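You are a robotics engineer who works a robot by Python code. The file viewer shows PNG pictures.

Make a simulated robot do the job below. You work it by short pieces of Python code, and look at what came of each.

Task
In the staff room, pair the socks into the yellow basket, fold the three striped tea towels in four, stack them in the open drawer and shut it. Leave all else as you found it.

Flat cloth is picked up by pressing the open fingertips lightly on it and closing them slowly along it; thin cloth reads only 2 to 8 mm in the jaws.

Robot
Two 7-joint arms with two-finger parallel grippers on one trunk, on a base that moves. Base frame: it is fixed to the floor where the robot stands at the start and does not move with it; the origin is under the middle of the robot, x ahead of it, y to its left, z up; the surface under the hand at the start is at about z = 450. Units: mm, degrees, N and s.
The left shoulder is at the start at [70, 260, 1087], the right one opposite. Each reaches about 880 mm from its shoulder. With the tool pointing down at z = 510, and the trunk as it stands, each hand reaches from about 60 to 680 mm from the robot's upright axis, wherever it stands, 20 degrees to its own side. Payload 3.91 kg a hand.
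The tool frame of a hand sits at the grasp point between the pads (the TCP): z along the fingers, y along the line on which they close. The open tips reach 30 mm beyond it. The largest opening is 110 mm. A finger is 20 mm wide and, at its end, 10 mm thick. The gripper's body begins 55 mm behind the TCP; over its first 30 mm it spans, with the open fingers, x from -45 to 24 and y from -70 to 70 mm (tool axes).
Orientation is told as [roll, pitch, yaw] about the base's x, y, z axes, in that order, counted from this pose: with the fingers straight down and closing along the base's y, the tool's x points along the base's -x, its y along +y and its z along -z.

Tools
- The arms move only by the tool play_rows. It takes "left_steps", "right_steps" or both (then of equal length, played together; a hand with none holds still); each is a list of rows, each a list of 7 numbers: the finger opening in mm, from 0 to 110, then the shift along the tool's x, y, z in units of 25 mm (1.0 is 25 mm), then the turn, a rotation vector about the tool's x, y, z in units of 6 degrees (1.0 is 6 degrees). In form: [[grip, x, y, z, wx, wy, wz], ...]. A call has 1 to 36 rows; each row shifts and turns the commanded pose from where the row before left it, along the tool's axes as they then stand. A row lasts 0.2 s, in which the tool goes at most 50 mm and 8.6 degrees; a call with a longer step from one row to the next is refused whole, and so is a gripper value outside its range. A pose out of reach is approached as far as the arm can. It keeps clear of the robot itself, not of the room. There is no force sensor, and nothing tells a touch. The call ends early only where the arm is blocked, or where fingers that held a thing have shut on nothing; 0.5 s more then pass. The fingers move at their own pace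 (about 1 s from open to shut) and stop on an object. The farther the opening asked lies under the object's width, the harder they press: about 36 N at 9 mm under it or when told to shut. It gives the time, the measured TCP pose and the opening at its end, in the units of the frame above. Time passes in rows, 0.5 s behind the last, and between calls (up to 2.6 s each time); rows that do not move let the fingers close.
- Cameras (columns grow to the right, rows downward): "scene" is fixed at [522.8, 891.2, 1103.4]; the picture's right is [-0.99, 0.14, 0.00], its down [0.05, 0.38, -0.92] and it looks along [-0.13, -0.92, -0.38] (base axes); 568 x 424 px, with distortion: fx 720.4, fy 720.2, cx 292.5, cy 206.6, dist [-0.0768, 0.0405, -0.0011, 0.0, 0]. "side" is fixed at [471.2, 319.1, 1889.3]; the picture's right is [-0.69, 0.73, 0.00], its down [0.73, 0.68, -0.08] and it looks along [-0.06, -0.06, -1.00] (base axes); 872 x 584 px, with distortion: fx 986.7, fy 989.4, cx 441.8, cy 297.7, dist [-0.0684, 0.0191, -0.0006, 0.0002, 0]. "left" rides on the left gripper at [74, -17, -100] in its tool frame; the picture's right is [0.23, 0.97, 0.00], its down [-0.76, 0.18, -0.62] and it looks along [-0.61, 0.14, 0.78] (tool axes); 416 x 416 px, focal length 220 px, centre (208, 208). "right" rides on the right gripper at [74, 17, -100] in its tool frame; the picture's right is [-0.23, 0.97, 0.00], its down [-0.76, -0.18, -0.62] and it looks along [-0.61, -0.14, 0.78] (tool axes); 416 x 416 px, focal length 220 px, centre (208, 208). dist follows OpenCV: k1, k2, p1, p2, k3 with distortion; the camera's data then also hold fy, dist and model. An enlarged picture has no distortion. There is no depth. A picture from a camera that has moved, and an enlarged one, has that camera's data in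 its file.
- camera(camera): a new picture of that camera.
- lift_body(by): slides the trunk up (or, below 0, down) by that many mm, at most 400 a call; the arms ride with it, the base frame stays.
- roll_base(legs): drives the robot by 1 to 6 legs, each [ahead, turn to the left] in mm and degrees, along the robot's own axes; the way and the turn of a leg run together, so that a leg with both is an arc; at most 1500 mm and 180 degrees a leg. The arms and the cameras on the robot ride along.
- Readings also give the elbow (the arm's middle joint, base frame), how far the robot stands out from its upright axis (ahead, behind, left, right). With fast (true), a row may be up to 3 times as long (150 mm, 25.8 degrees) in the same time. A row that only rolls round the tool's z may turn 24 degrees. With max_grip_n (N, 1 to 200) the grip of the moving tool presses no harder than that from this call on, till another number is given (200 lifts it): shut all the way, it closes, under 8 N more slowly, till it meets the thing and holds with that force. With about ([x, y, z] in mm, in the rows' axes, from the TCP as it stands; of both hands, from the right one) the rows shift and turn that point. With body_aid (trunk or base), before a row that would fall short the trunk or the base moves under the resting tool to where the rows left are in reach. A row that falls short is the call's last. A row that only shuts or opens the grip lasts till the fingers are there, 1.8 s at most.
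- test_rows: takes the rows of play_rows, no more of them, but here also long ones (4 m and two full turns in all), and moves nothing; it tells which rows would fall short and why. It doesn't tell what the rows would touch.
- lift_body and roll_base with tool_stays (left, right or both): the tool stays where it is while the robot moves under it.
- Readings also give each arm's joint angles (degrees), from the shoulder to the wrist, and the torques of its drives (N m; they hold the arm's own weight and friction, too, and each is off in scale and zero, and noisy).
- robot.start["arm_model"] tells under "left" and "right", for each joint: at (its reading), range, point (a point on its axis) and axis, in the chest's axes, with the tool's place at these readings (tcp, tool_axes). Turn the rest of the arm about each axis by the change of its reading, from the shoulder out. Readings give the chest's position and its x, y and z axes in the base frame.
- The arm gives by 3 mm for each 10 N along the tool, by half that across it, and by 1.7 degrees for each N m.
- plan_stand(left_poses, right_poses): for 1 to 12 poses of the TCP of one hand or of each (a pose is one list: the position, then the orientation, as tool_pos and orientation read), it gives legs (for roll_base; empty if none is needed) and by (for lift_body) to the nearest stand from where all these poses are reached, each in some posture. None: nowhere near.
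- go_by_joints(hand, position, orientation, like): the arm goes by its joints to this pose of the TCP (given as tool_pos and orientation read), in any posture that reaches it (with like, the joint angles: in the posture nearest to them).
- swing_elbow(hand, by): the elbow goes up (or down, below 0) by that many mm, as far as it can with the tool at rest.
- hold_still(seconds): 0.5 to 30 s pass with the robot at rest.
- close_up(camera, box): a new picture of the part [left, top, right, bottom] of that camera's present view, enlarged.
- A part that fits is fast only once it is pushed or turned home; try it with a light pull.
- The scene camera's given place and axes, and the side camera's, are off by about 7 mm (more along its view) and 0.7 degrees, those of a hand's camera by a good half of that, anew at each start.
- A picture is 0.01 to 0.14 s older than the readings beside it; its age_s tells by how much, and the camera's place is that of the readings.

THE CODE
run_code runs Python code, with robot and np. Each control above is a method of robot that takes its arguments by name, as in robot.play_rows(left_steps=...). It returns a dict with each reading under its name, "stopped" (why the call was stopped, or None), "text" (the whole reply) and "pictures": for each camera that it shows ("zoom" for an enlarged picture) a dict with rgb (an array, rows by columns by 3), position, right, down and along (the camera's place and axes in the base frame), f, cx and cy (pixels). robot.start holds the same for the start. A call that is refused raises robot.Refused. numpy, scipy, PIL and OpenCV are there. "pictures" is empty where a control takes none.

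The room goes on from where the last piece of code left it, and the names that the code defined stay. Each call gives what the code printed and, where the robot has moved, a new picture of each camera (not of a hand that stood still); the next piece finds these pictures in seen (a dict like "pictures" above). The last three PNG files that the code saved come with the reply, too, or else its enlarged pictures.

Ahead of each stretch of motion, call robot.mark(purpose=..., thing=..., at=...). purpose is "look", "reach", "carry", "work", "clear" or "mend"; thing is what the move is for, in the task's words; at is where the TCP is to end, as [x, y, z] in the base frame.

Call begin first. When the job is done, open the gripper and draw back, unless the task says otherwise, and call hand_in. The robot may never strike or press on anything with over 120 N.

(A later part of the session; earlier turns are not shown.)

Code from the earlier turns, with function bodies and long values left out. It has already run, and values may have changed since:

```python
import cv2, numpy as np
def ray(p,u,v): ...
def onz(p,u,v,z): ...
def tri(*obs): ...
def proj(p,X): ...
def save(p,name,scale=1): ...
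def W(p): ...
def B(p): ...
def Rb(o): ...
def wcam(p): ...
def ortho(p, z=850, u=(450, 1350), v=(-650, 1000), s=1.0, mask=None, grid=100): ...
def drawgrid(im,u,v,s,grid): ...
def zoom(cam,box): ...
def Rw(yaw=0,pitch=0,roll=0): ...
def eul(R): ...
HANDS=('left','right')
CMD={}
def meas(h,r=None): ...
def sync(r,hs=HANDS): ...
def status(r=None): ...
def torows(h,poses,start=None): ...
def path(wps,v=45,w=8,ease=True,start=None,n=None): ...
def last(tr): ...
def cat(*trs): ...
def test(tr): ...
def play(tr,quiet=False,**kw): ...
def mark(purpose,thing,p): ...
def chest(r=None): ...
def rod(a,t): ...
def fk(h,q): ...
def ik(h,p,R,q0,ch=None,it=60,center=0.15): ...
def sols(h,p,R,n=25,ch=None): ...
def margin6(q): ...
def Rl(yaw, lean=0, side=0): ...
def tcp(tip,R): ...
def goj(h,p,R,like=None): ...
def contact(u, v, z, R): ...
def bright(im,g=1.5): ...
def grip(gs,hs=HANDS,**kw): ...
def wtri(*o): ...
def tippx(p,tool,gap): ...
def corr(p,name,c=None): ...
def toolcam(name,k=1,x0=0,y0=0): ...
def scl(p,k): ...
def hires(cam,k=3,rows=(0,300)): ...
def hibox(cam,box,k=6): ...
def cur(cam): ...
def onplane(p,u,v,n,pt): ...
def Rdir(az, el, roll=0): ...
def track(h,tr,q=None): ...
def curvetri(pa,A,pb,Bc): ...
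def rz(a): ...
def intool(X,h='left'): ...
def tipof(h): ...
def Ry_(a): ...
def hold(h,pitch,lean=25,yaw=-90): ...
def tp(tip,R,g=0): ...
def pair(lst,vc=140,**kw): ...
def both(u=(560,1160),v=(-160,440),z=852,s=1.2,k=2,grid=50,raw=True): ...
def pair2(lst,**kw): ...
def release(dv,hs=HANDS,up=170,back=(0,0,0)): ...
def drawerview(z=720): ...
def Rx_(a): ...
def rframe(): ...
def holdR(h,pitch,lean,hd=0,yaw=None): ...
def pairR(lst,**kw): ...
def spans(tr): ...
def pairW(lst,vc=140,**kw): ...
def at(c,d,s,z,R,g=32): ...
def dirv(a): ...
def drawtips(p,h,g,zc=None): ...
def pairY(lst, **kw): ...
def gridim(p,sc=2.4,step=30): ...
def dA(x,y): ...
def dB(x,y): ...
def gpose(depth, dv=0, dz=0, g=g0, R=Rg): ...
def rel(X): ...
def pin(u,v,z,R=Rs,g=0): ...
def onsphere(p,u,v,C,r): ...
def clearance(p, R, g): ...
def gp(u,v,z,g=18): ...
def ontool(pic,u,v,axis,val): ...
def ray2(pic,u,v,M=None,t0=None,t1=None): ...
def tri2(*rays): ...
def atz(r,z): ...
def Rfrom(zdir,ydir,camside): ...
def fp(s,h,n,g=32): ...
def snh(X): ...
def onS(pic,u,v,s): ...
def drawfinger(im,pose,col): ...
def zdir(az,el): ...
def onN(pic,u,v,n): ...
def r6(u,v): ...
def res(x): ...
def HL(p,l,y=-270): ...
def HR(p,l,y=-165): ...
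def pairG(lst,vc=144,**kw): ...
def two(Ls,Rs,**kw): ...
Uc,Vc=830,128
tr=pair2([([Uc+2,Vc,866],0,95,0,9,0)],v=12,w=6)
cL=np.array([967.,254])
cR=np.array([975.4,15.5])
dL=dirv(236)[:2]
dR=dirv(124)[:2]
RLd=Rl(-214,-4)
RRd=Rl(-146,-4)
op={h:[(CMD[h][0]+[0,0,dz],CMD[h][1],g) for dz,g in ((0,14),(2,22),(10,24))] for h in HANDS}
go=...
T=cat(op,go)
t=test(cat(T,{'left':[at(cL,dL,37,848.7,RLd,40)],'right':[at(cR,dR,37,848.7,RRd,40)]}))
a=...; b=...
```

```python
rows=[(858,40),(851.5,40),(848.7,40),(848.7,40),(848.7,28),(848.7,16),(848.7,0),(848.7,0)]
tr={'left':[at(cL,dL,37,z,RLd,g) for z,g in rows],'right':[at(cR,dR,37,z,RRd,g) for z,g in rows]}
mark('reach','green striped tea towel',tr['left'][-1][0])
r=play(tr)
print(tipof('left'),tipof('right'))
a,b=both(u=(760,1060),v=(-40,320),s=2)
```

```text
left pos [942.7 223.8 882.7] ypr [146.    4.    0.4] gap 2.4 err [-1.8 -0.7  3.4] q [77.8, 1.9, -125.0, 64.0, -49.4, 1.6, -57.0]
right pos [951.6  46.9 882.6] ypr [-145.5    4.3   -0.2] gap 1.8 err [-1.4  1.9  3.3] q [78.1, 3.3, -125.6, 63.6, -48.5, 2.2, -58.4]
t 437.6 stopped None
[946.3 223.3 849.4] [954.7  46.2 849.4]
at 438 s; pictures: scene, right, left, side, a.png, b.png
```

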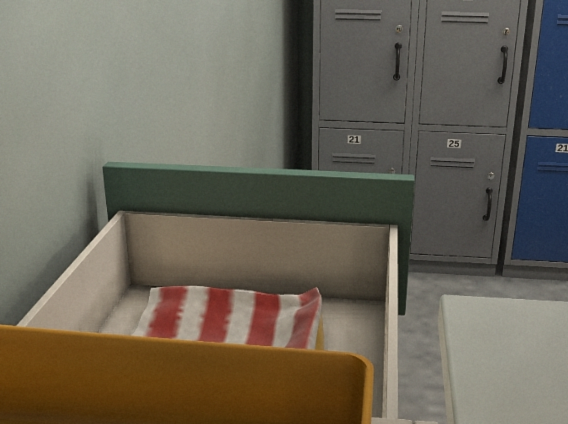

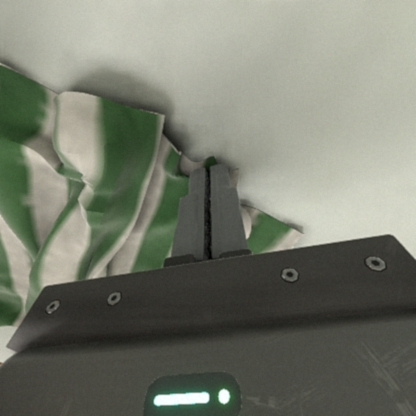

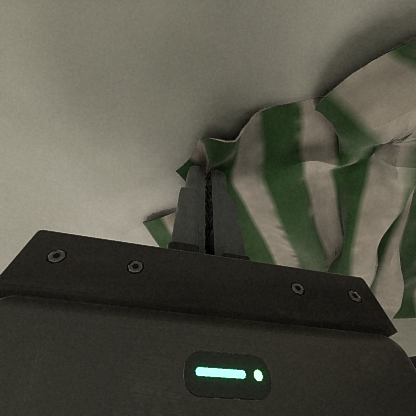

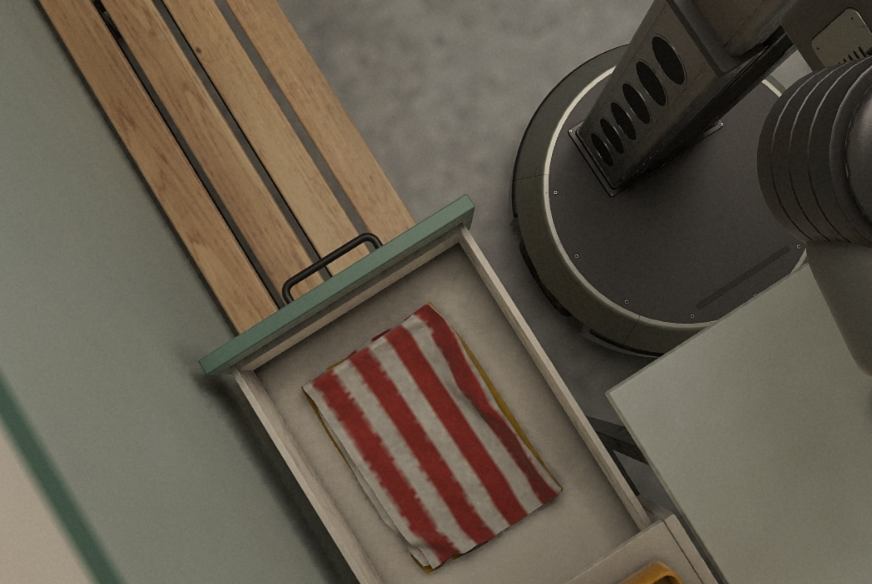

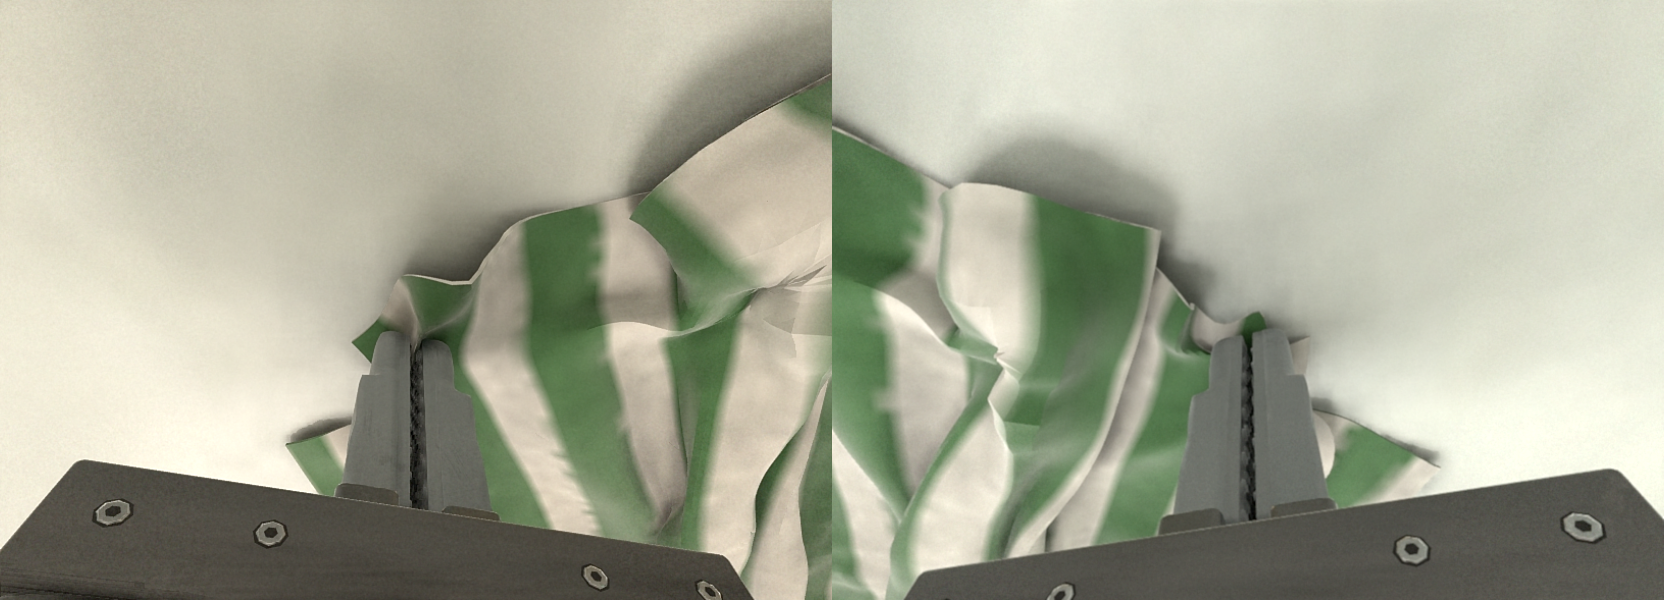

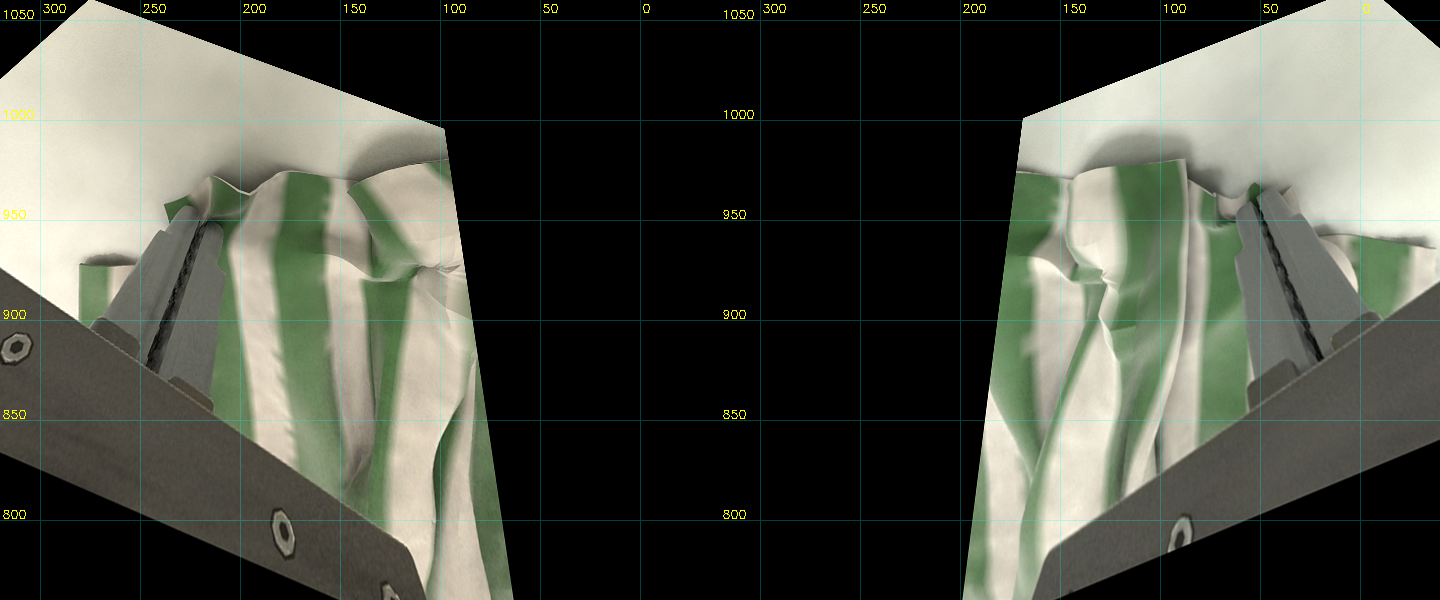

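```python
tr=pairY([(948,135,890,98,0,-1,-216,-146,-4),(925,136,1000,130,-8,8,-224,-144,-1)],v=[18,30],w=6)
print(spans(tr)); t=test(tr); print(t['text'][:200])
mark('work','green striped tea towel',tr['left'][-1][0])
r=play(tr)
a,b=both()
```

```text
[180, 186, 195, 204, 216, 231, 250, 260]
TEST n=8: every row is in reach
every row is in reach
left pos [ 918.2  270.9 1030.4] ypr [135.7  11.3   0.3] gap 2.4 err [-1.7  0.7  1. ] q [95.7, 19.4, -120.4, 99.6, -51.5, -5.5, -56.0]
right pos [ 921.2    2.9 1030.1] ypr [-143.4   11.4   -2. ] gap 1.8 err [-0.7  1.1  0.7] q [94.1, 21.9, -117.7, 99.7, -53.6, -6.3, -50.4]
t 439.7 stopped None
at 440 s; pictures: scene, right, left, side, a.png, b.png
```

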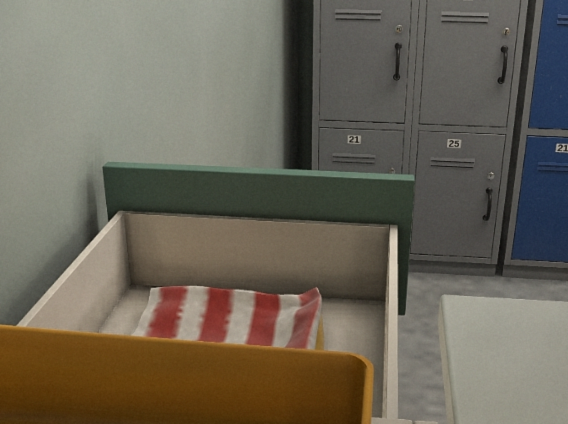

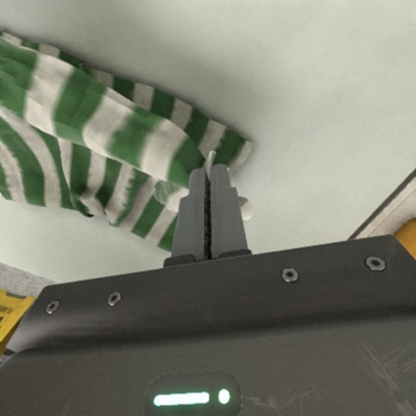

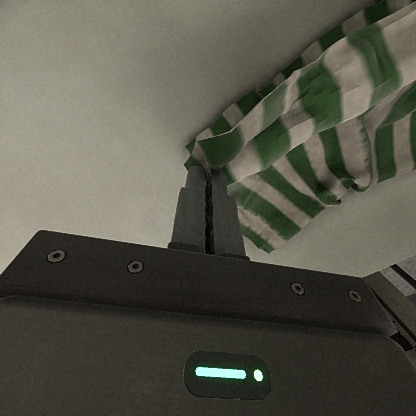

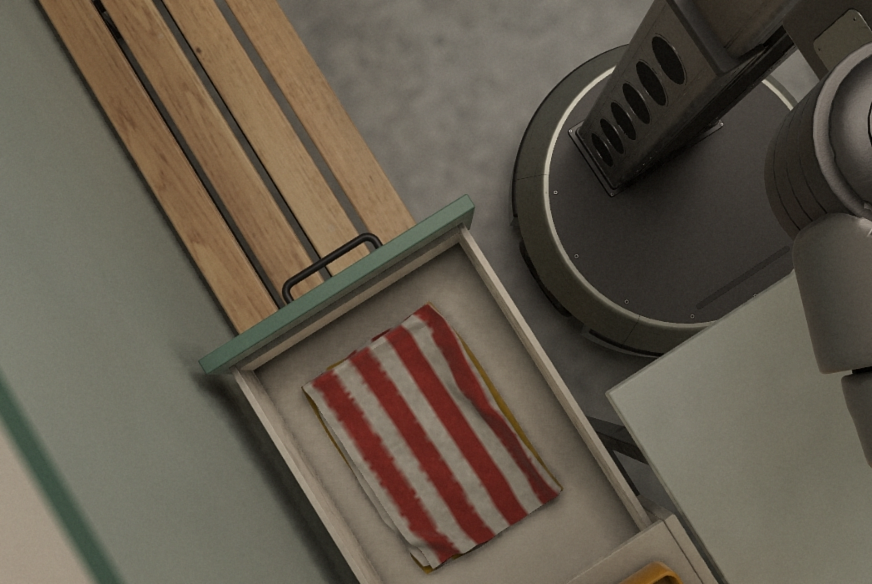

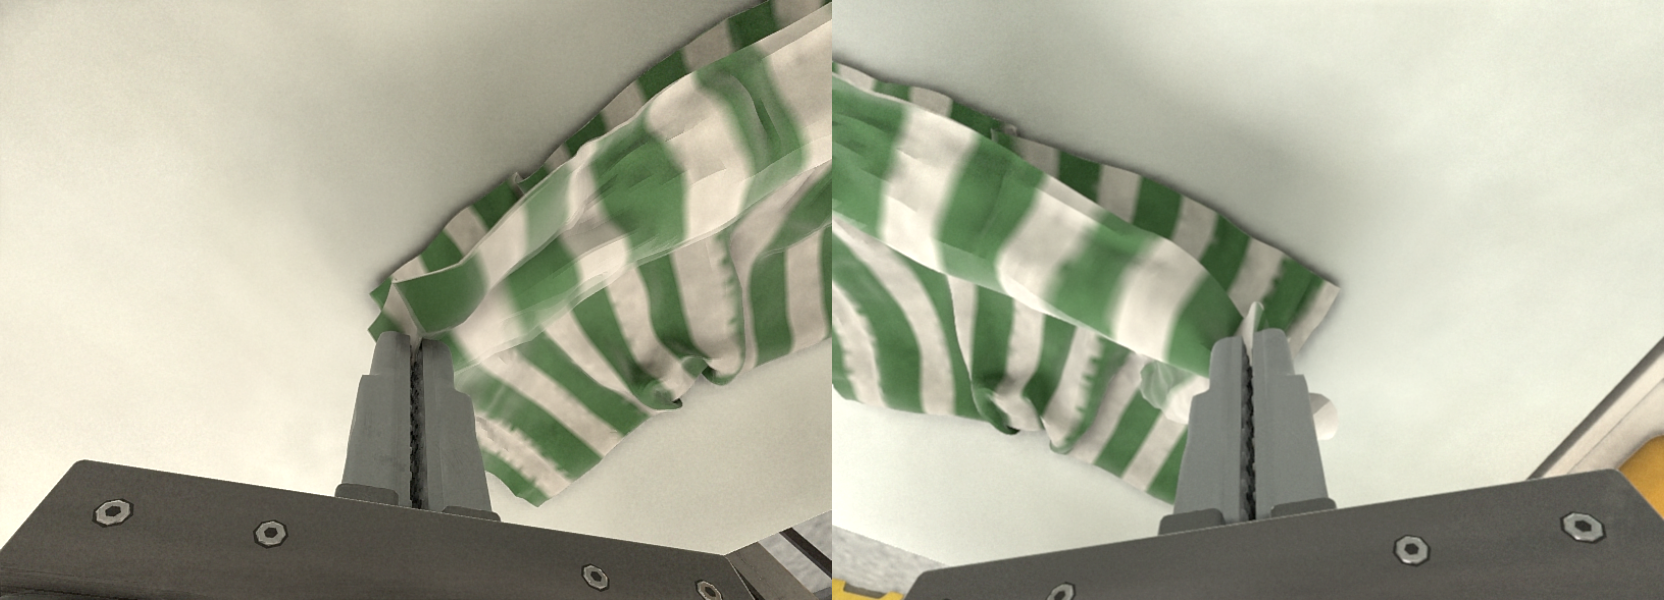

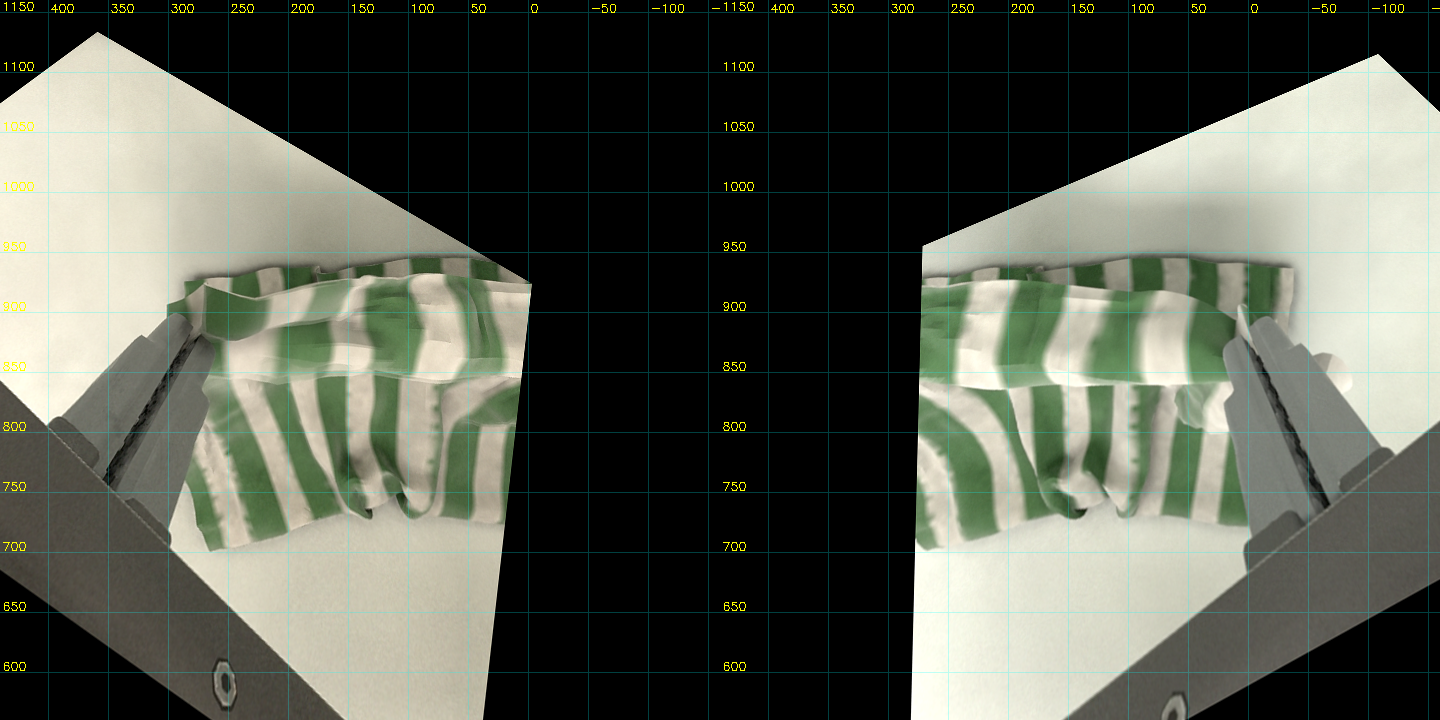

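```python
tr=pairY([(925,138,1200,138,-30,20,-231,-141),(970,140,1380,140,-62,25,-233,-138),(1000,142,1445,140,-74,25,-233,-138)],v=40,w=7)
hold={h:[tr[h][-1]]*3 for h in tr}
tr=cat(tr,hold)
print(len(tr['left'])); t=test(tr); print(t['text'][:200])
if 'every row' in t['text']:
    mark('work','green striped tea towel',tr['left'][-1][0])
    r=play(tr)
    a=hires('left',2); b=hires('right',2); save(np.hstack([a['rgb'],b['rgb']]),'a.png')
```

```text
16
TEST n=16: every row is in reach
every row is in reach
left pos [ 973.4  295.6 1453.8] ypr [ 77.7  42.2 -70. ] gap 2.4 err [-0.4  0.9  1.3] q [125.3, 44.5, -101.9, 125.0, -41.4, -34.0, -86.7]
right pos [ 973.6  -10.8 1453.5] ypr [-82.5  52.8  66.3] gap 1.8 err [-0.3 -0.2  1. ] q [122.7, 45.3, -98.6, 125.4, -42.6, -34.7, -76.5]
t 443.9 stopped None
at 445 s; pictures: scene, right, left, side, a.png
```

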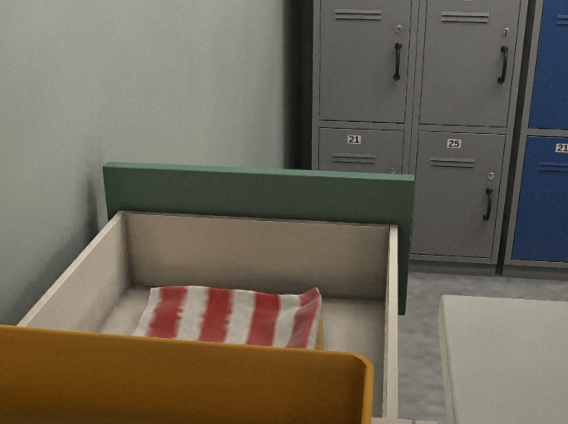

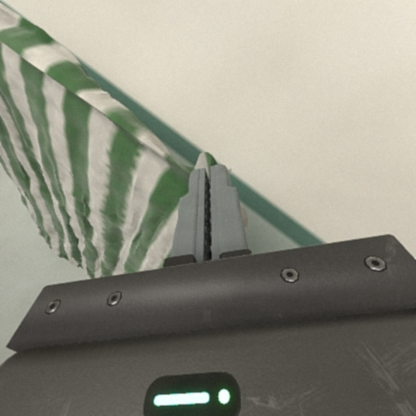

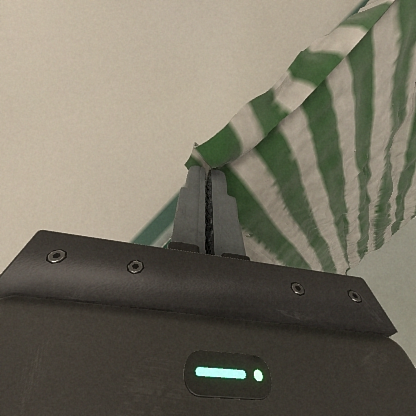

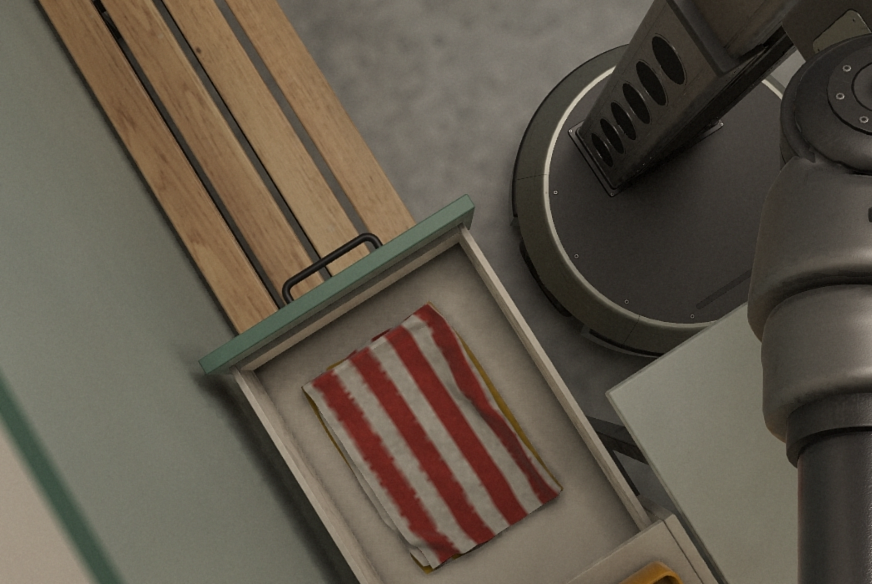

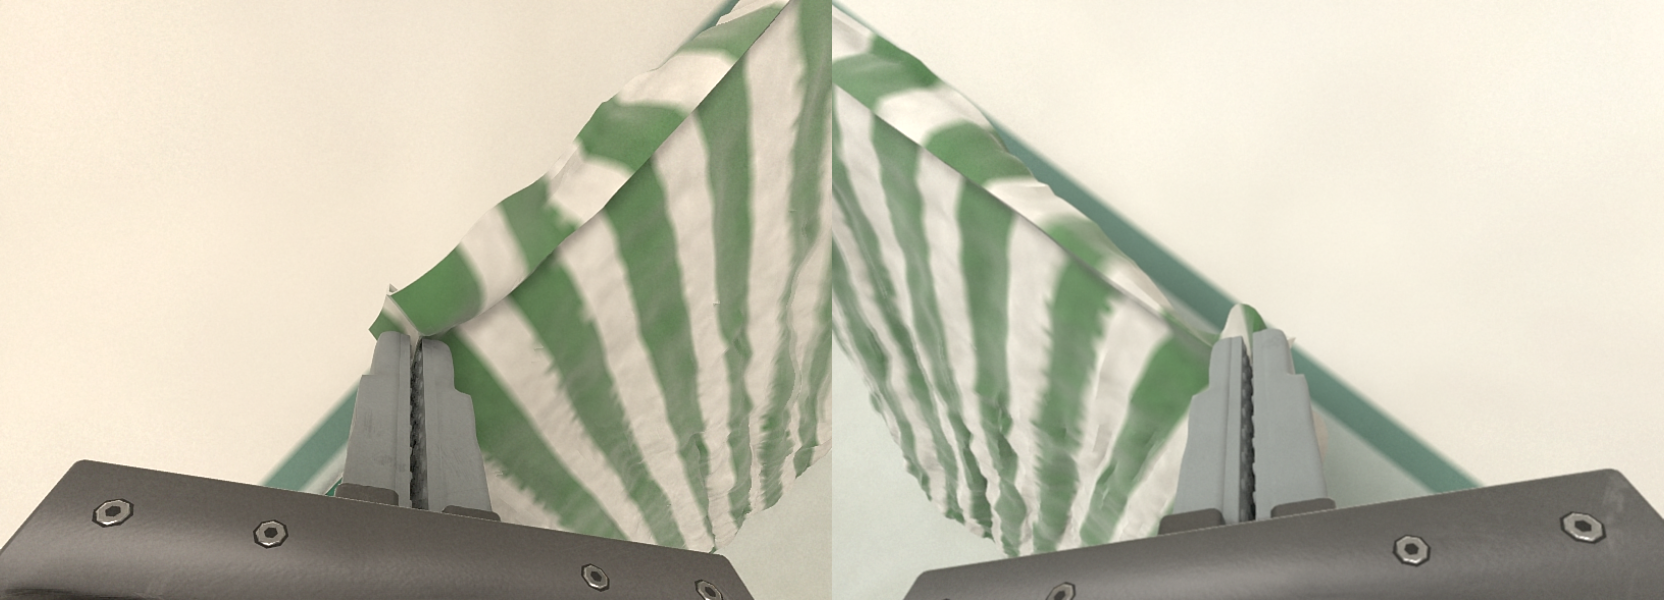

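```python
tr=pairY([(975,142,1390,140,-64,25,-233,-138),(880,142,1340,140,-30,28,-236,-134),(795,142,1300,140,0,30,-240,-130),(760,142,1255,140,8,28,-240,-130)],v=30,w=7)
print(len(tr['left'])); t=test(tr); print(t['text'][:200])
if 'every row' in t['text']:
    mark('work','green striped tea towel',tr['left'][-1][0])
    r=play(tr)
    a,b=both()
```

```text
14
TEST n=14: every row is in reach
every row is in reach
left pos [ 763.6  295.9 1282.4] ypr [125.9  19.9  22. ] gap 2.4 err [-0.1 -0.2  1.2] q [123.4, 45.3, -106.5, 132.5, -48.2, 28.3, -48.7]
right pos [ 763.9  -12.3 1281.9] ypr [-135.2   16.1  -25. ] gap 1.8 err [ 0.2 -0.2  0.7] q [121.6, 45.7, -103.7, 132.8, -50.0, 27.9, -38.3]
t 449.4 stopped None
at 450 s; pictures: scene, right, left, side, a.png, b.png
```

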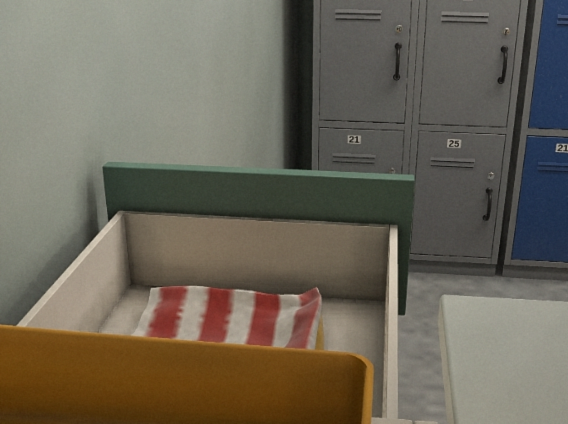

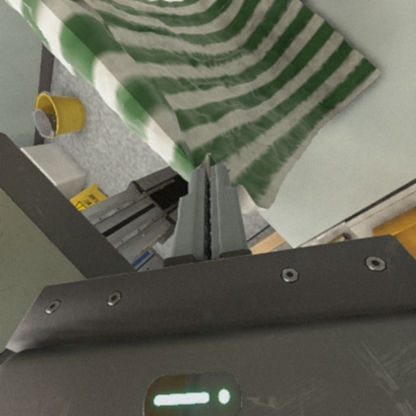

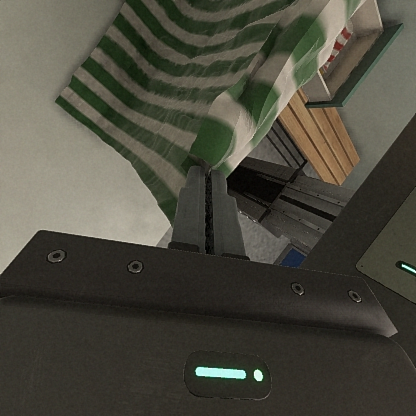

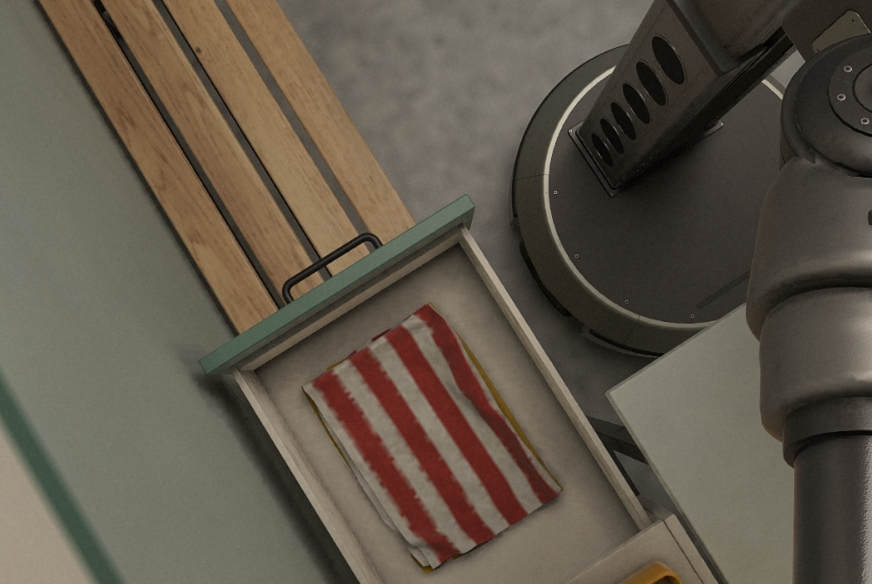

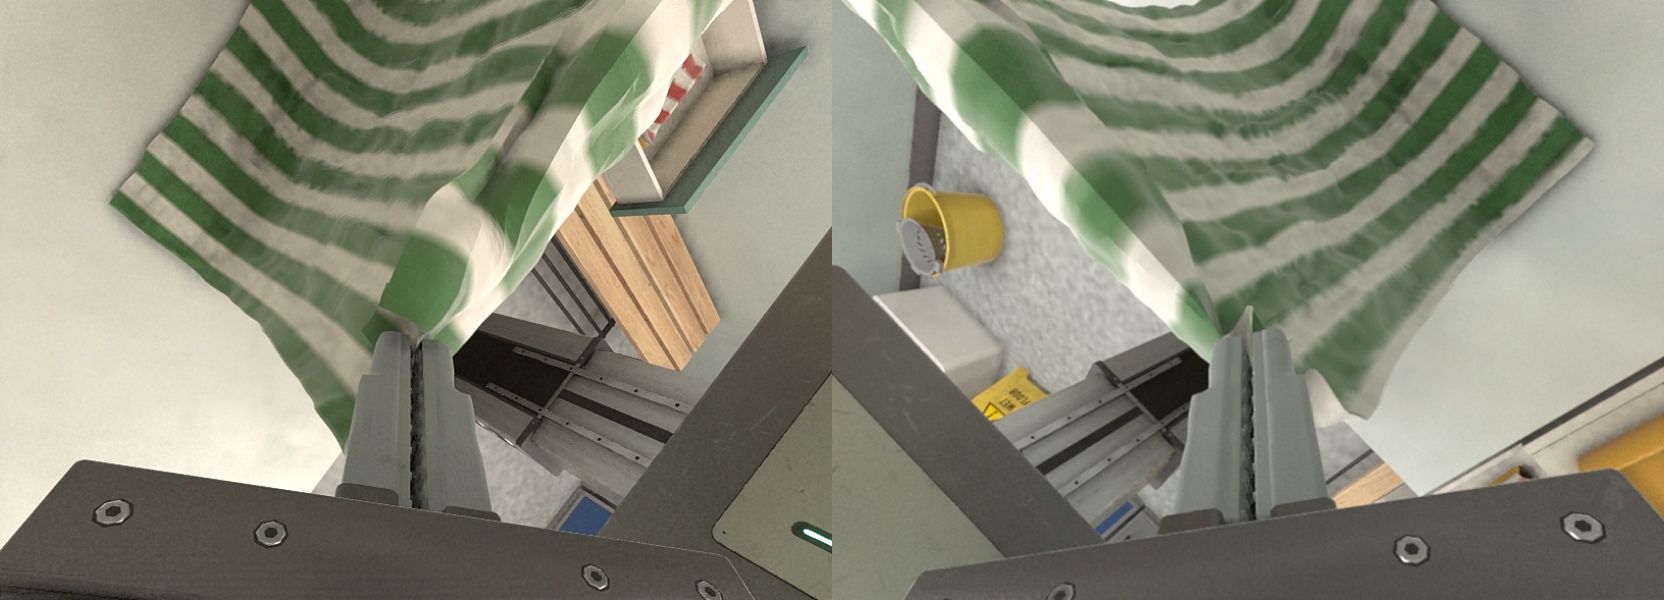

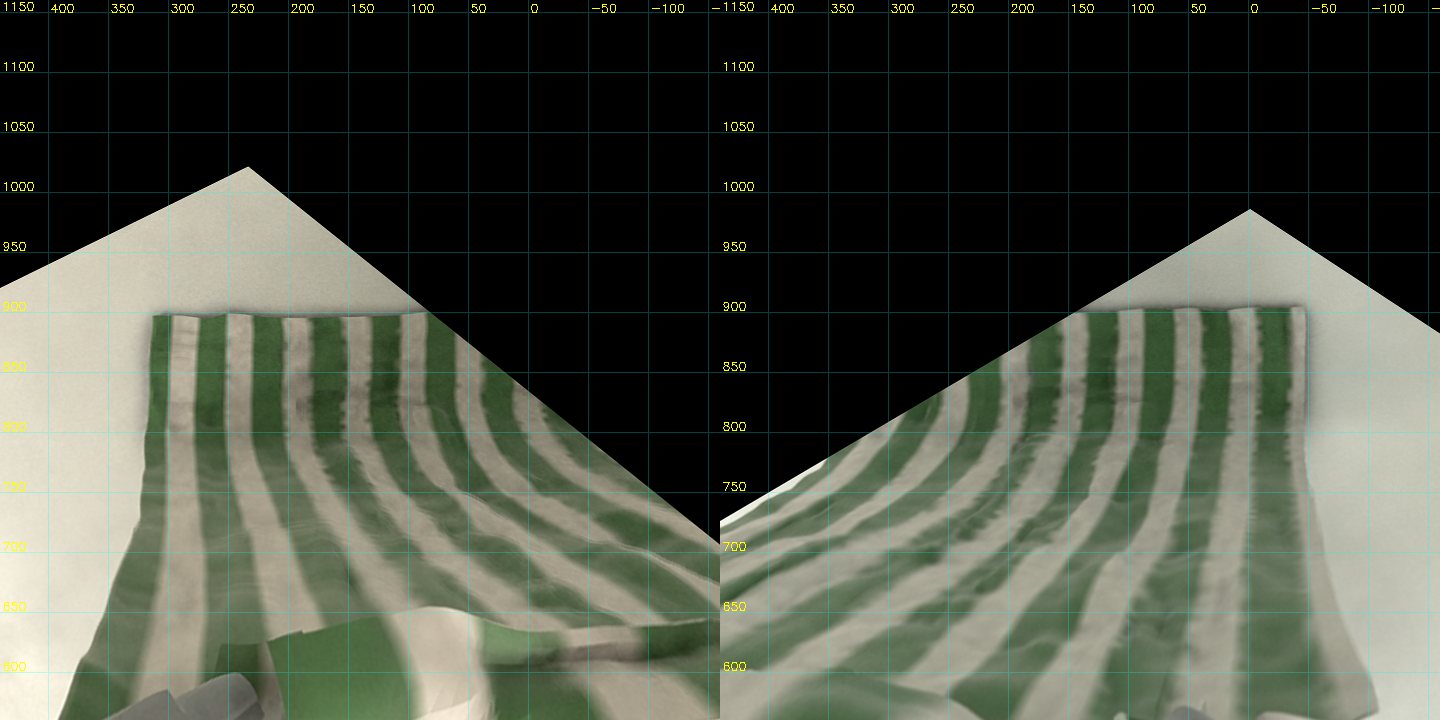

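```python
H=900
tr=pairY([(705,142,1200,140,15,30,-240,-130),(H-222,142,1105,140,22,28,-240,-130),(H-197,142,1062,140,14,26,-238,-132),(H-120,142,992,140,0,22,-234,-136)],v=24,w=7)
print(len(tr['left'])); t=test(tr); print(t['text'][:200])
if 'every row' in t['text']:
    mark('work','green striped tea towel',tr['left'][-1][0])
    r=play(tr)
    a,b=both()
```

```text
15
TEST n=15: every row is in reach
every row is in reach
left pos [ 778.4  292.6 1020.9] ypr [128.1  18.   13.8] gap 2.4 err [-1.6 -0.7  1.1] q [89.3, 36.9, -118.7, 124.3, -42.7, -12.6, -66.1]
right pos [ 779.9   -9.1 1020.2] ypr [-137.8   15.2  -16.7] gap 1.8 err [-0.1  0.1  0.4] q [87.9, 37.4, -116.5, 124.1, -44.5, -12.7, -56.3]
t 454.3 stopped None
at 455 s; pictures: scene, right, left, side, a.png, b.png
```

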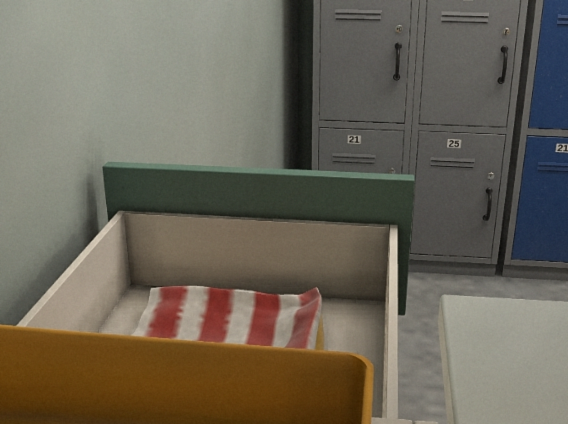

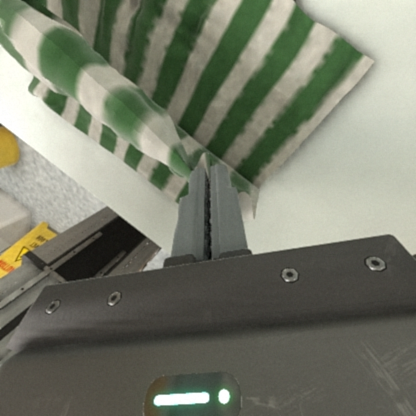

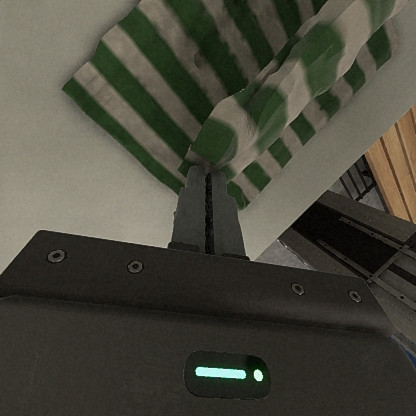

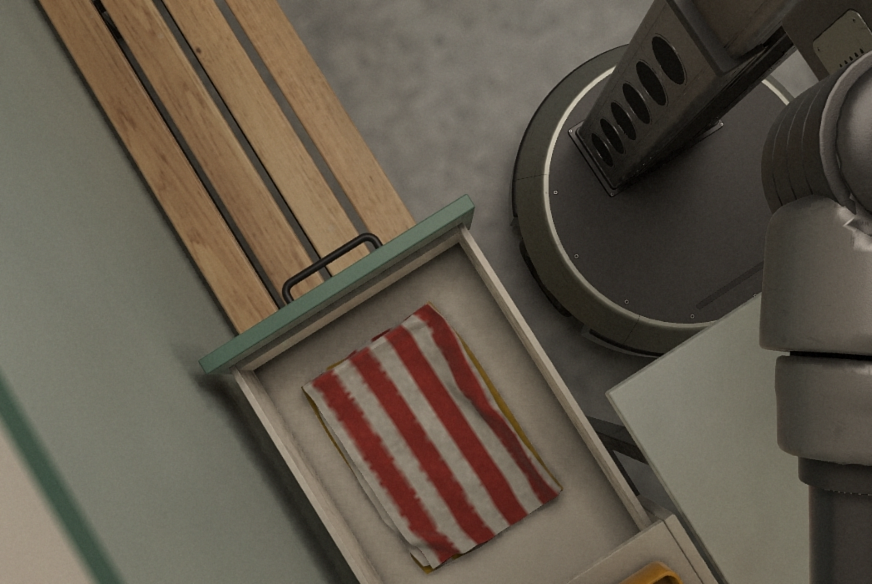

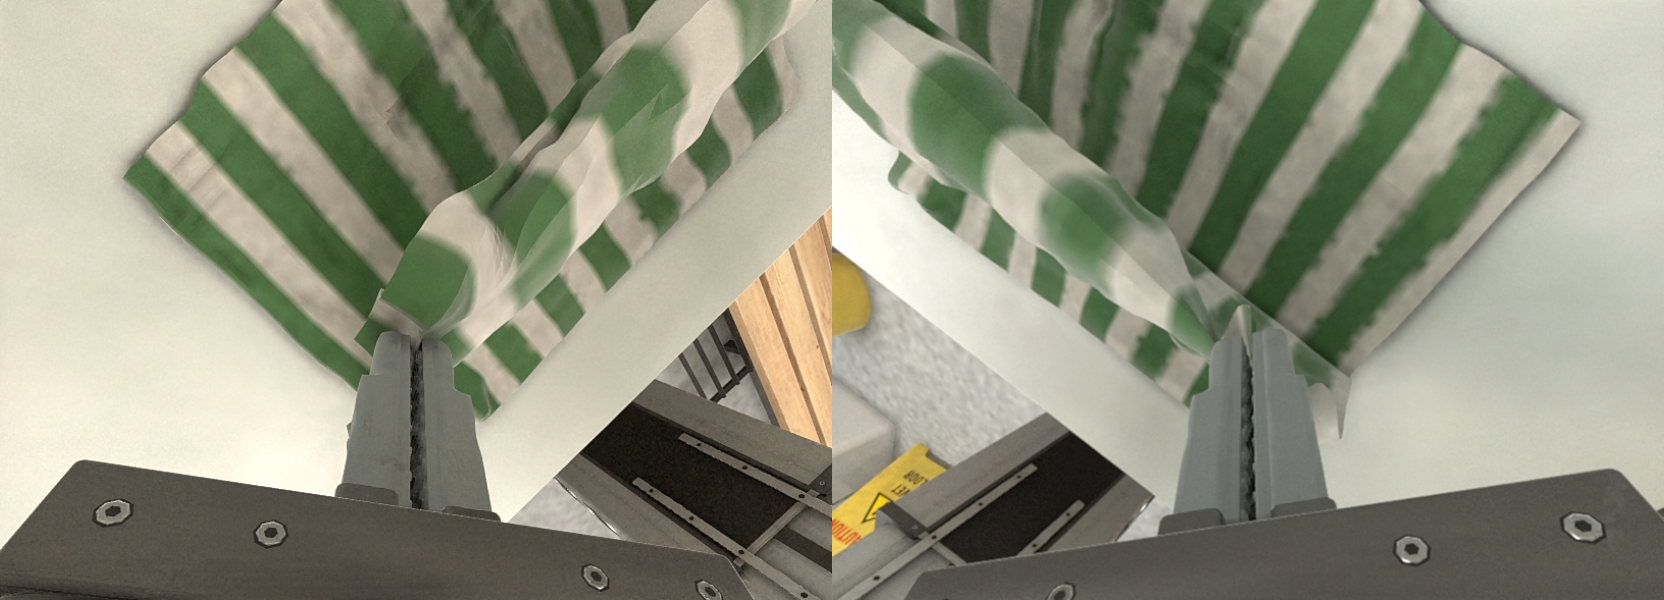

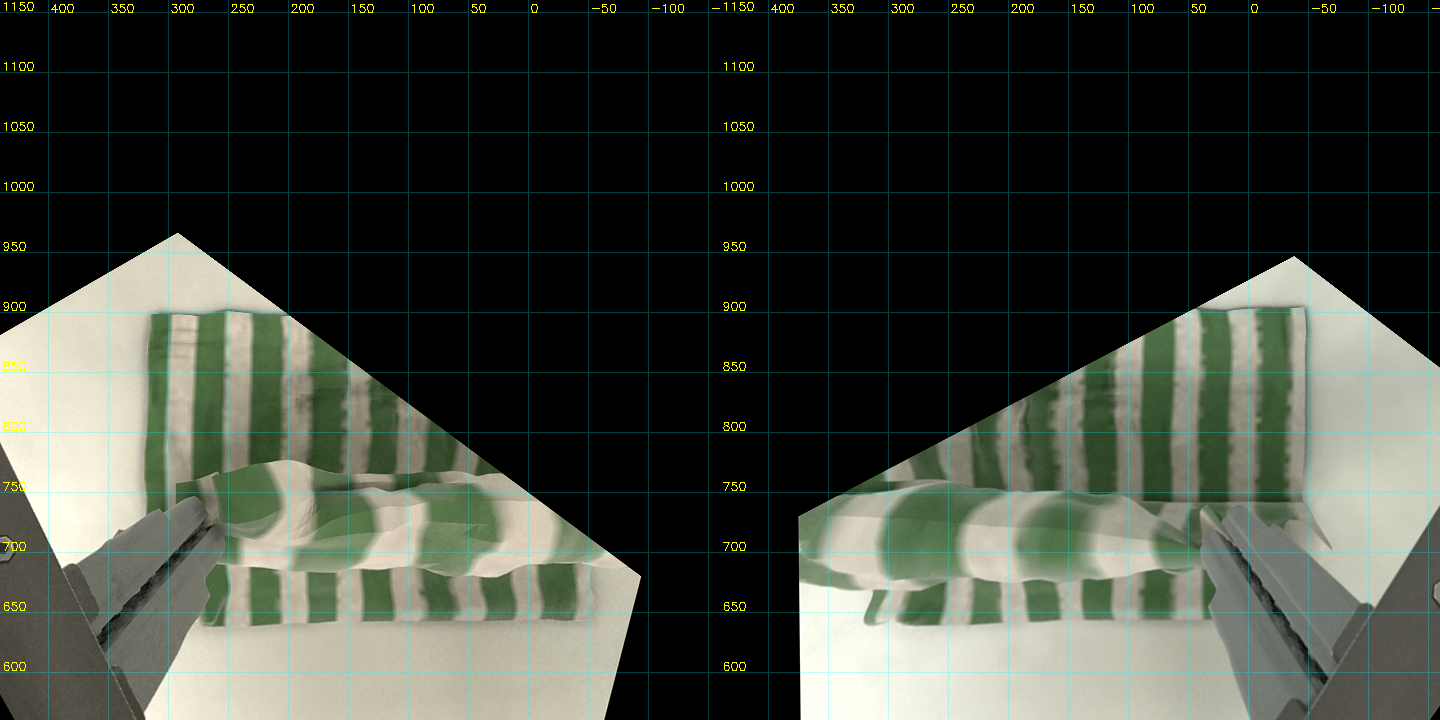

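```python
tr=pairY([(H-68,142,945,140,-8,16,-230,-140),(H-31,142,888,140,-12,10,-224,-146)],v=18,w=6)
print(len(tr['left'])); t=test(tr); print(t['text'][:200])
if 'every row' in t['text']:
    mark('work','green striped tea towel',tr['left'][-1][0])
    r=play(tr)
    a,b=both(u=(600,1000),v=(-100,380),s=1.6)
```

```text
9
TEST n=9: every row is in reach
every row is in reach
left pos [860.3 286.4 916.9] ypr [135.   15.7  -0.9] gap 2.4 err [-2.6 -0.8  0. ] q [79.6, 24.3, -121.8, 102.8, -42.0, -25.1, -64.2]
right pos [861.7  -2.2 916.3] ypr [-144.9   15.6   -2. ] gap 1.8 err [-1.2  1.  -0.6] q [78.4, 25.0, -119.8, 102.5, -43.3, -25.4, -55.1]
t 457.1 stopped None
at 457 s; pictures: scene, right, left, side, a.png, b.png
```

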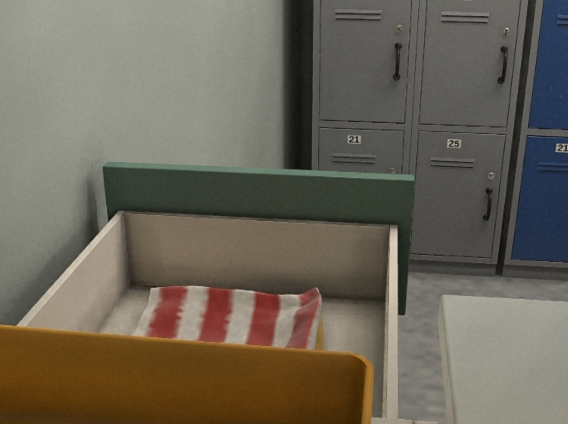

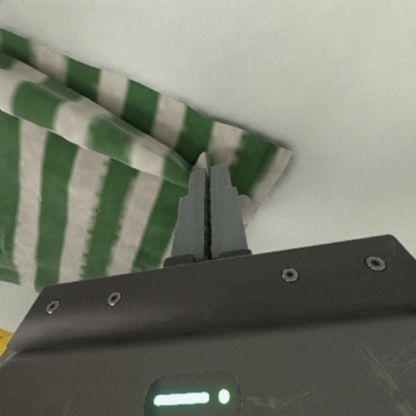

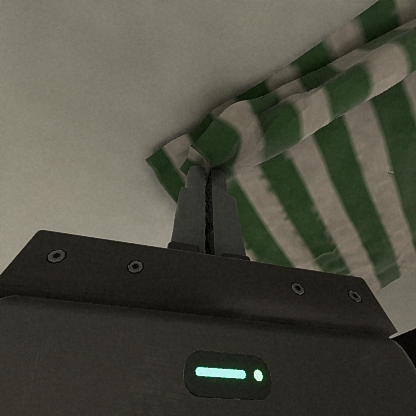

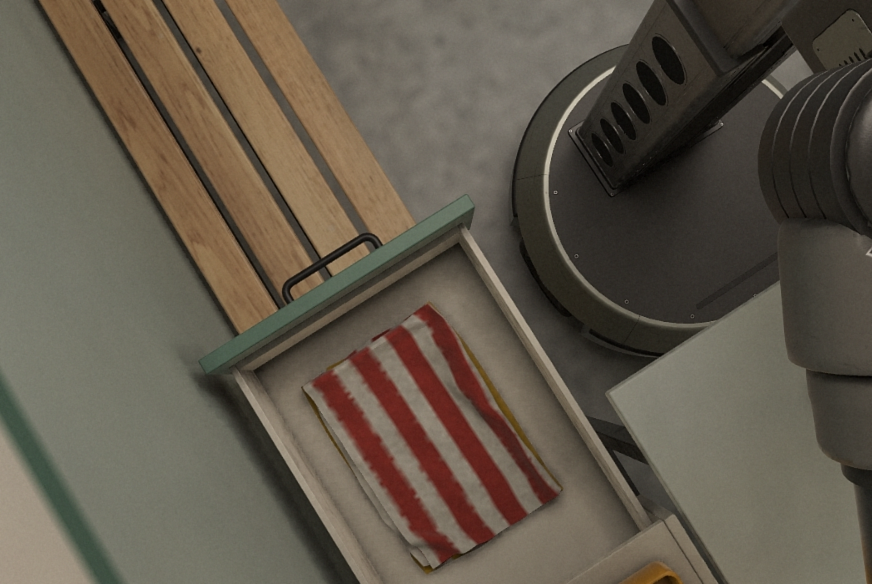

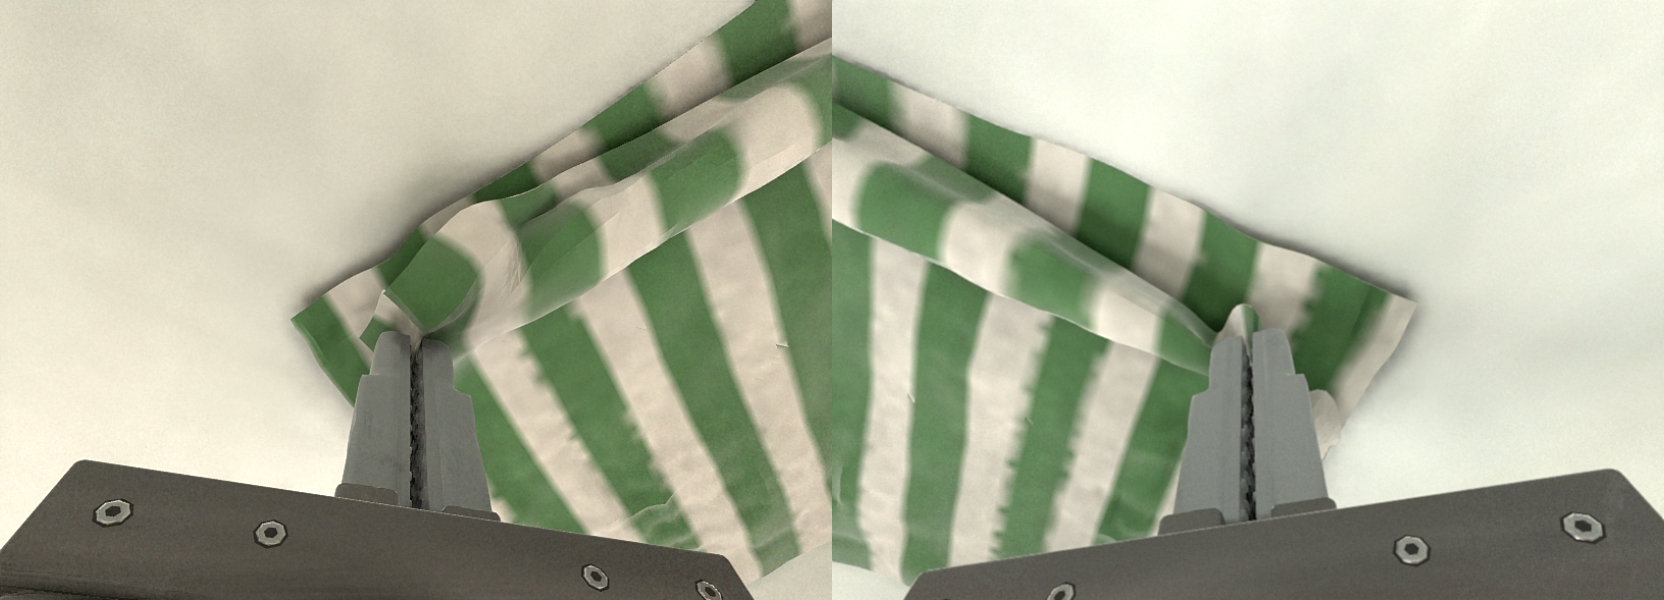

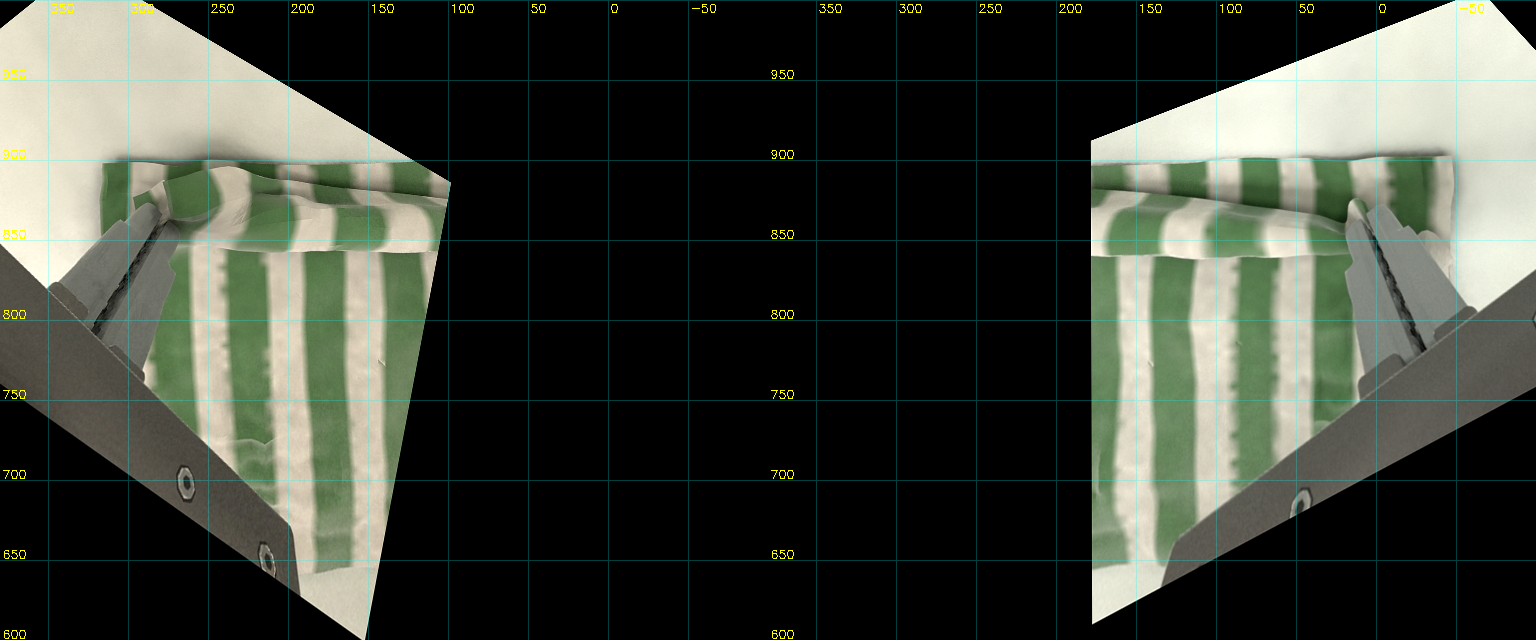

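```python
a=hibox('left',[130,0,416,260],4); b=hibox('right',[0,20,310,260],4)
save(bright(a['rgb']) if callable(bright) else a['rgb'],'a.png'); save(b['rgb'],'b.png')
```

```text
at 457 s; pictures: a.png, b.png
```

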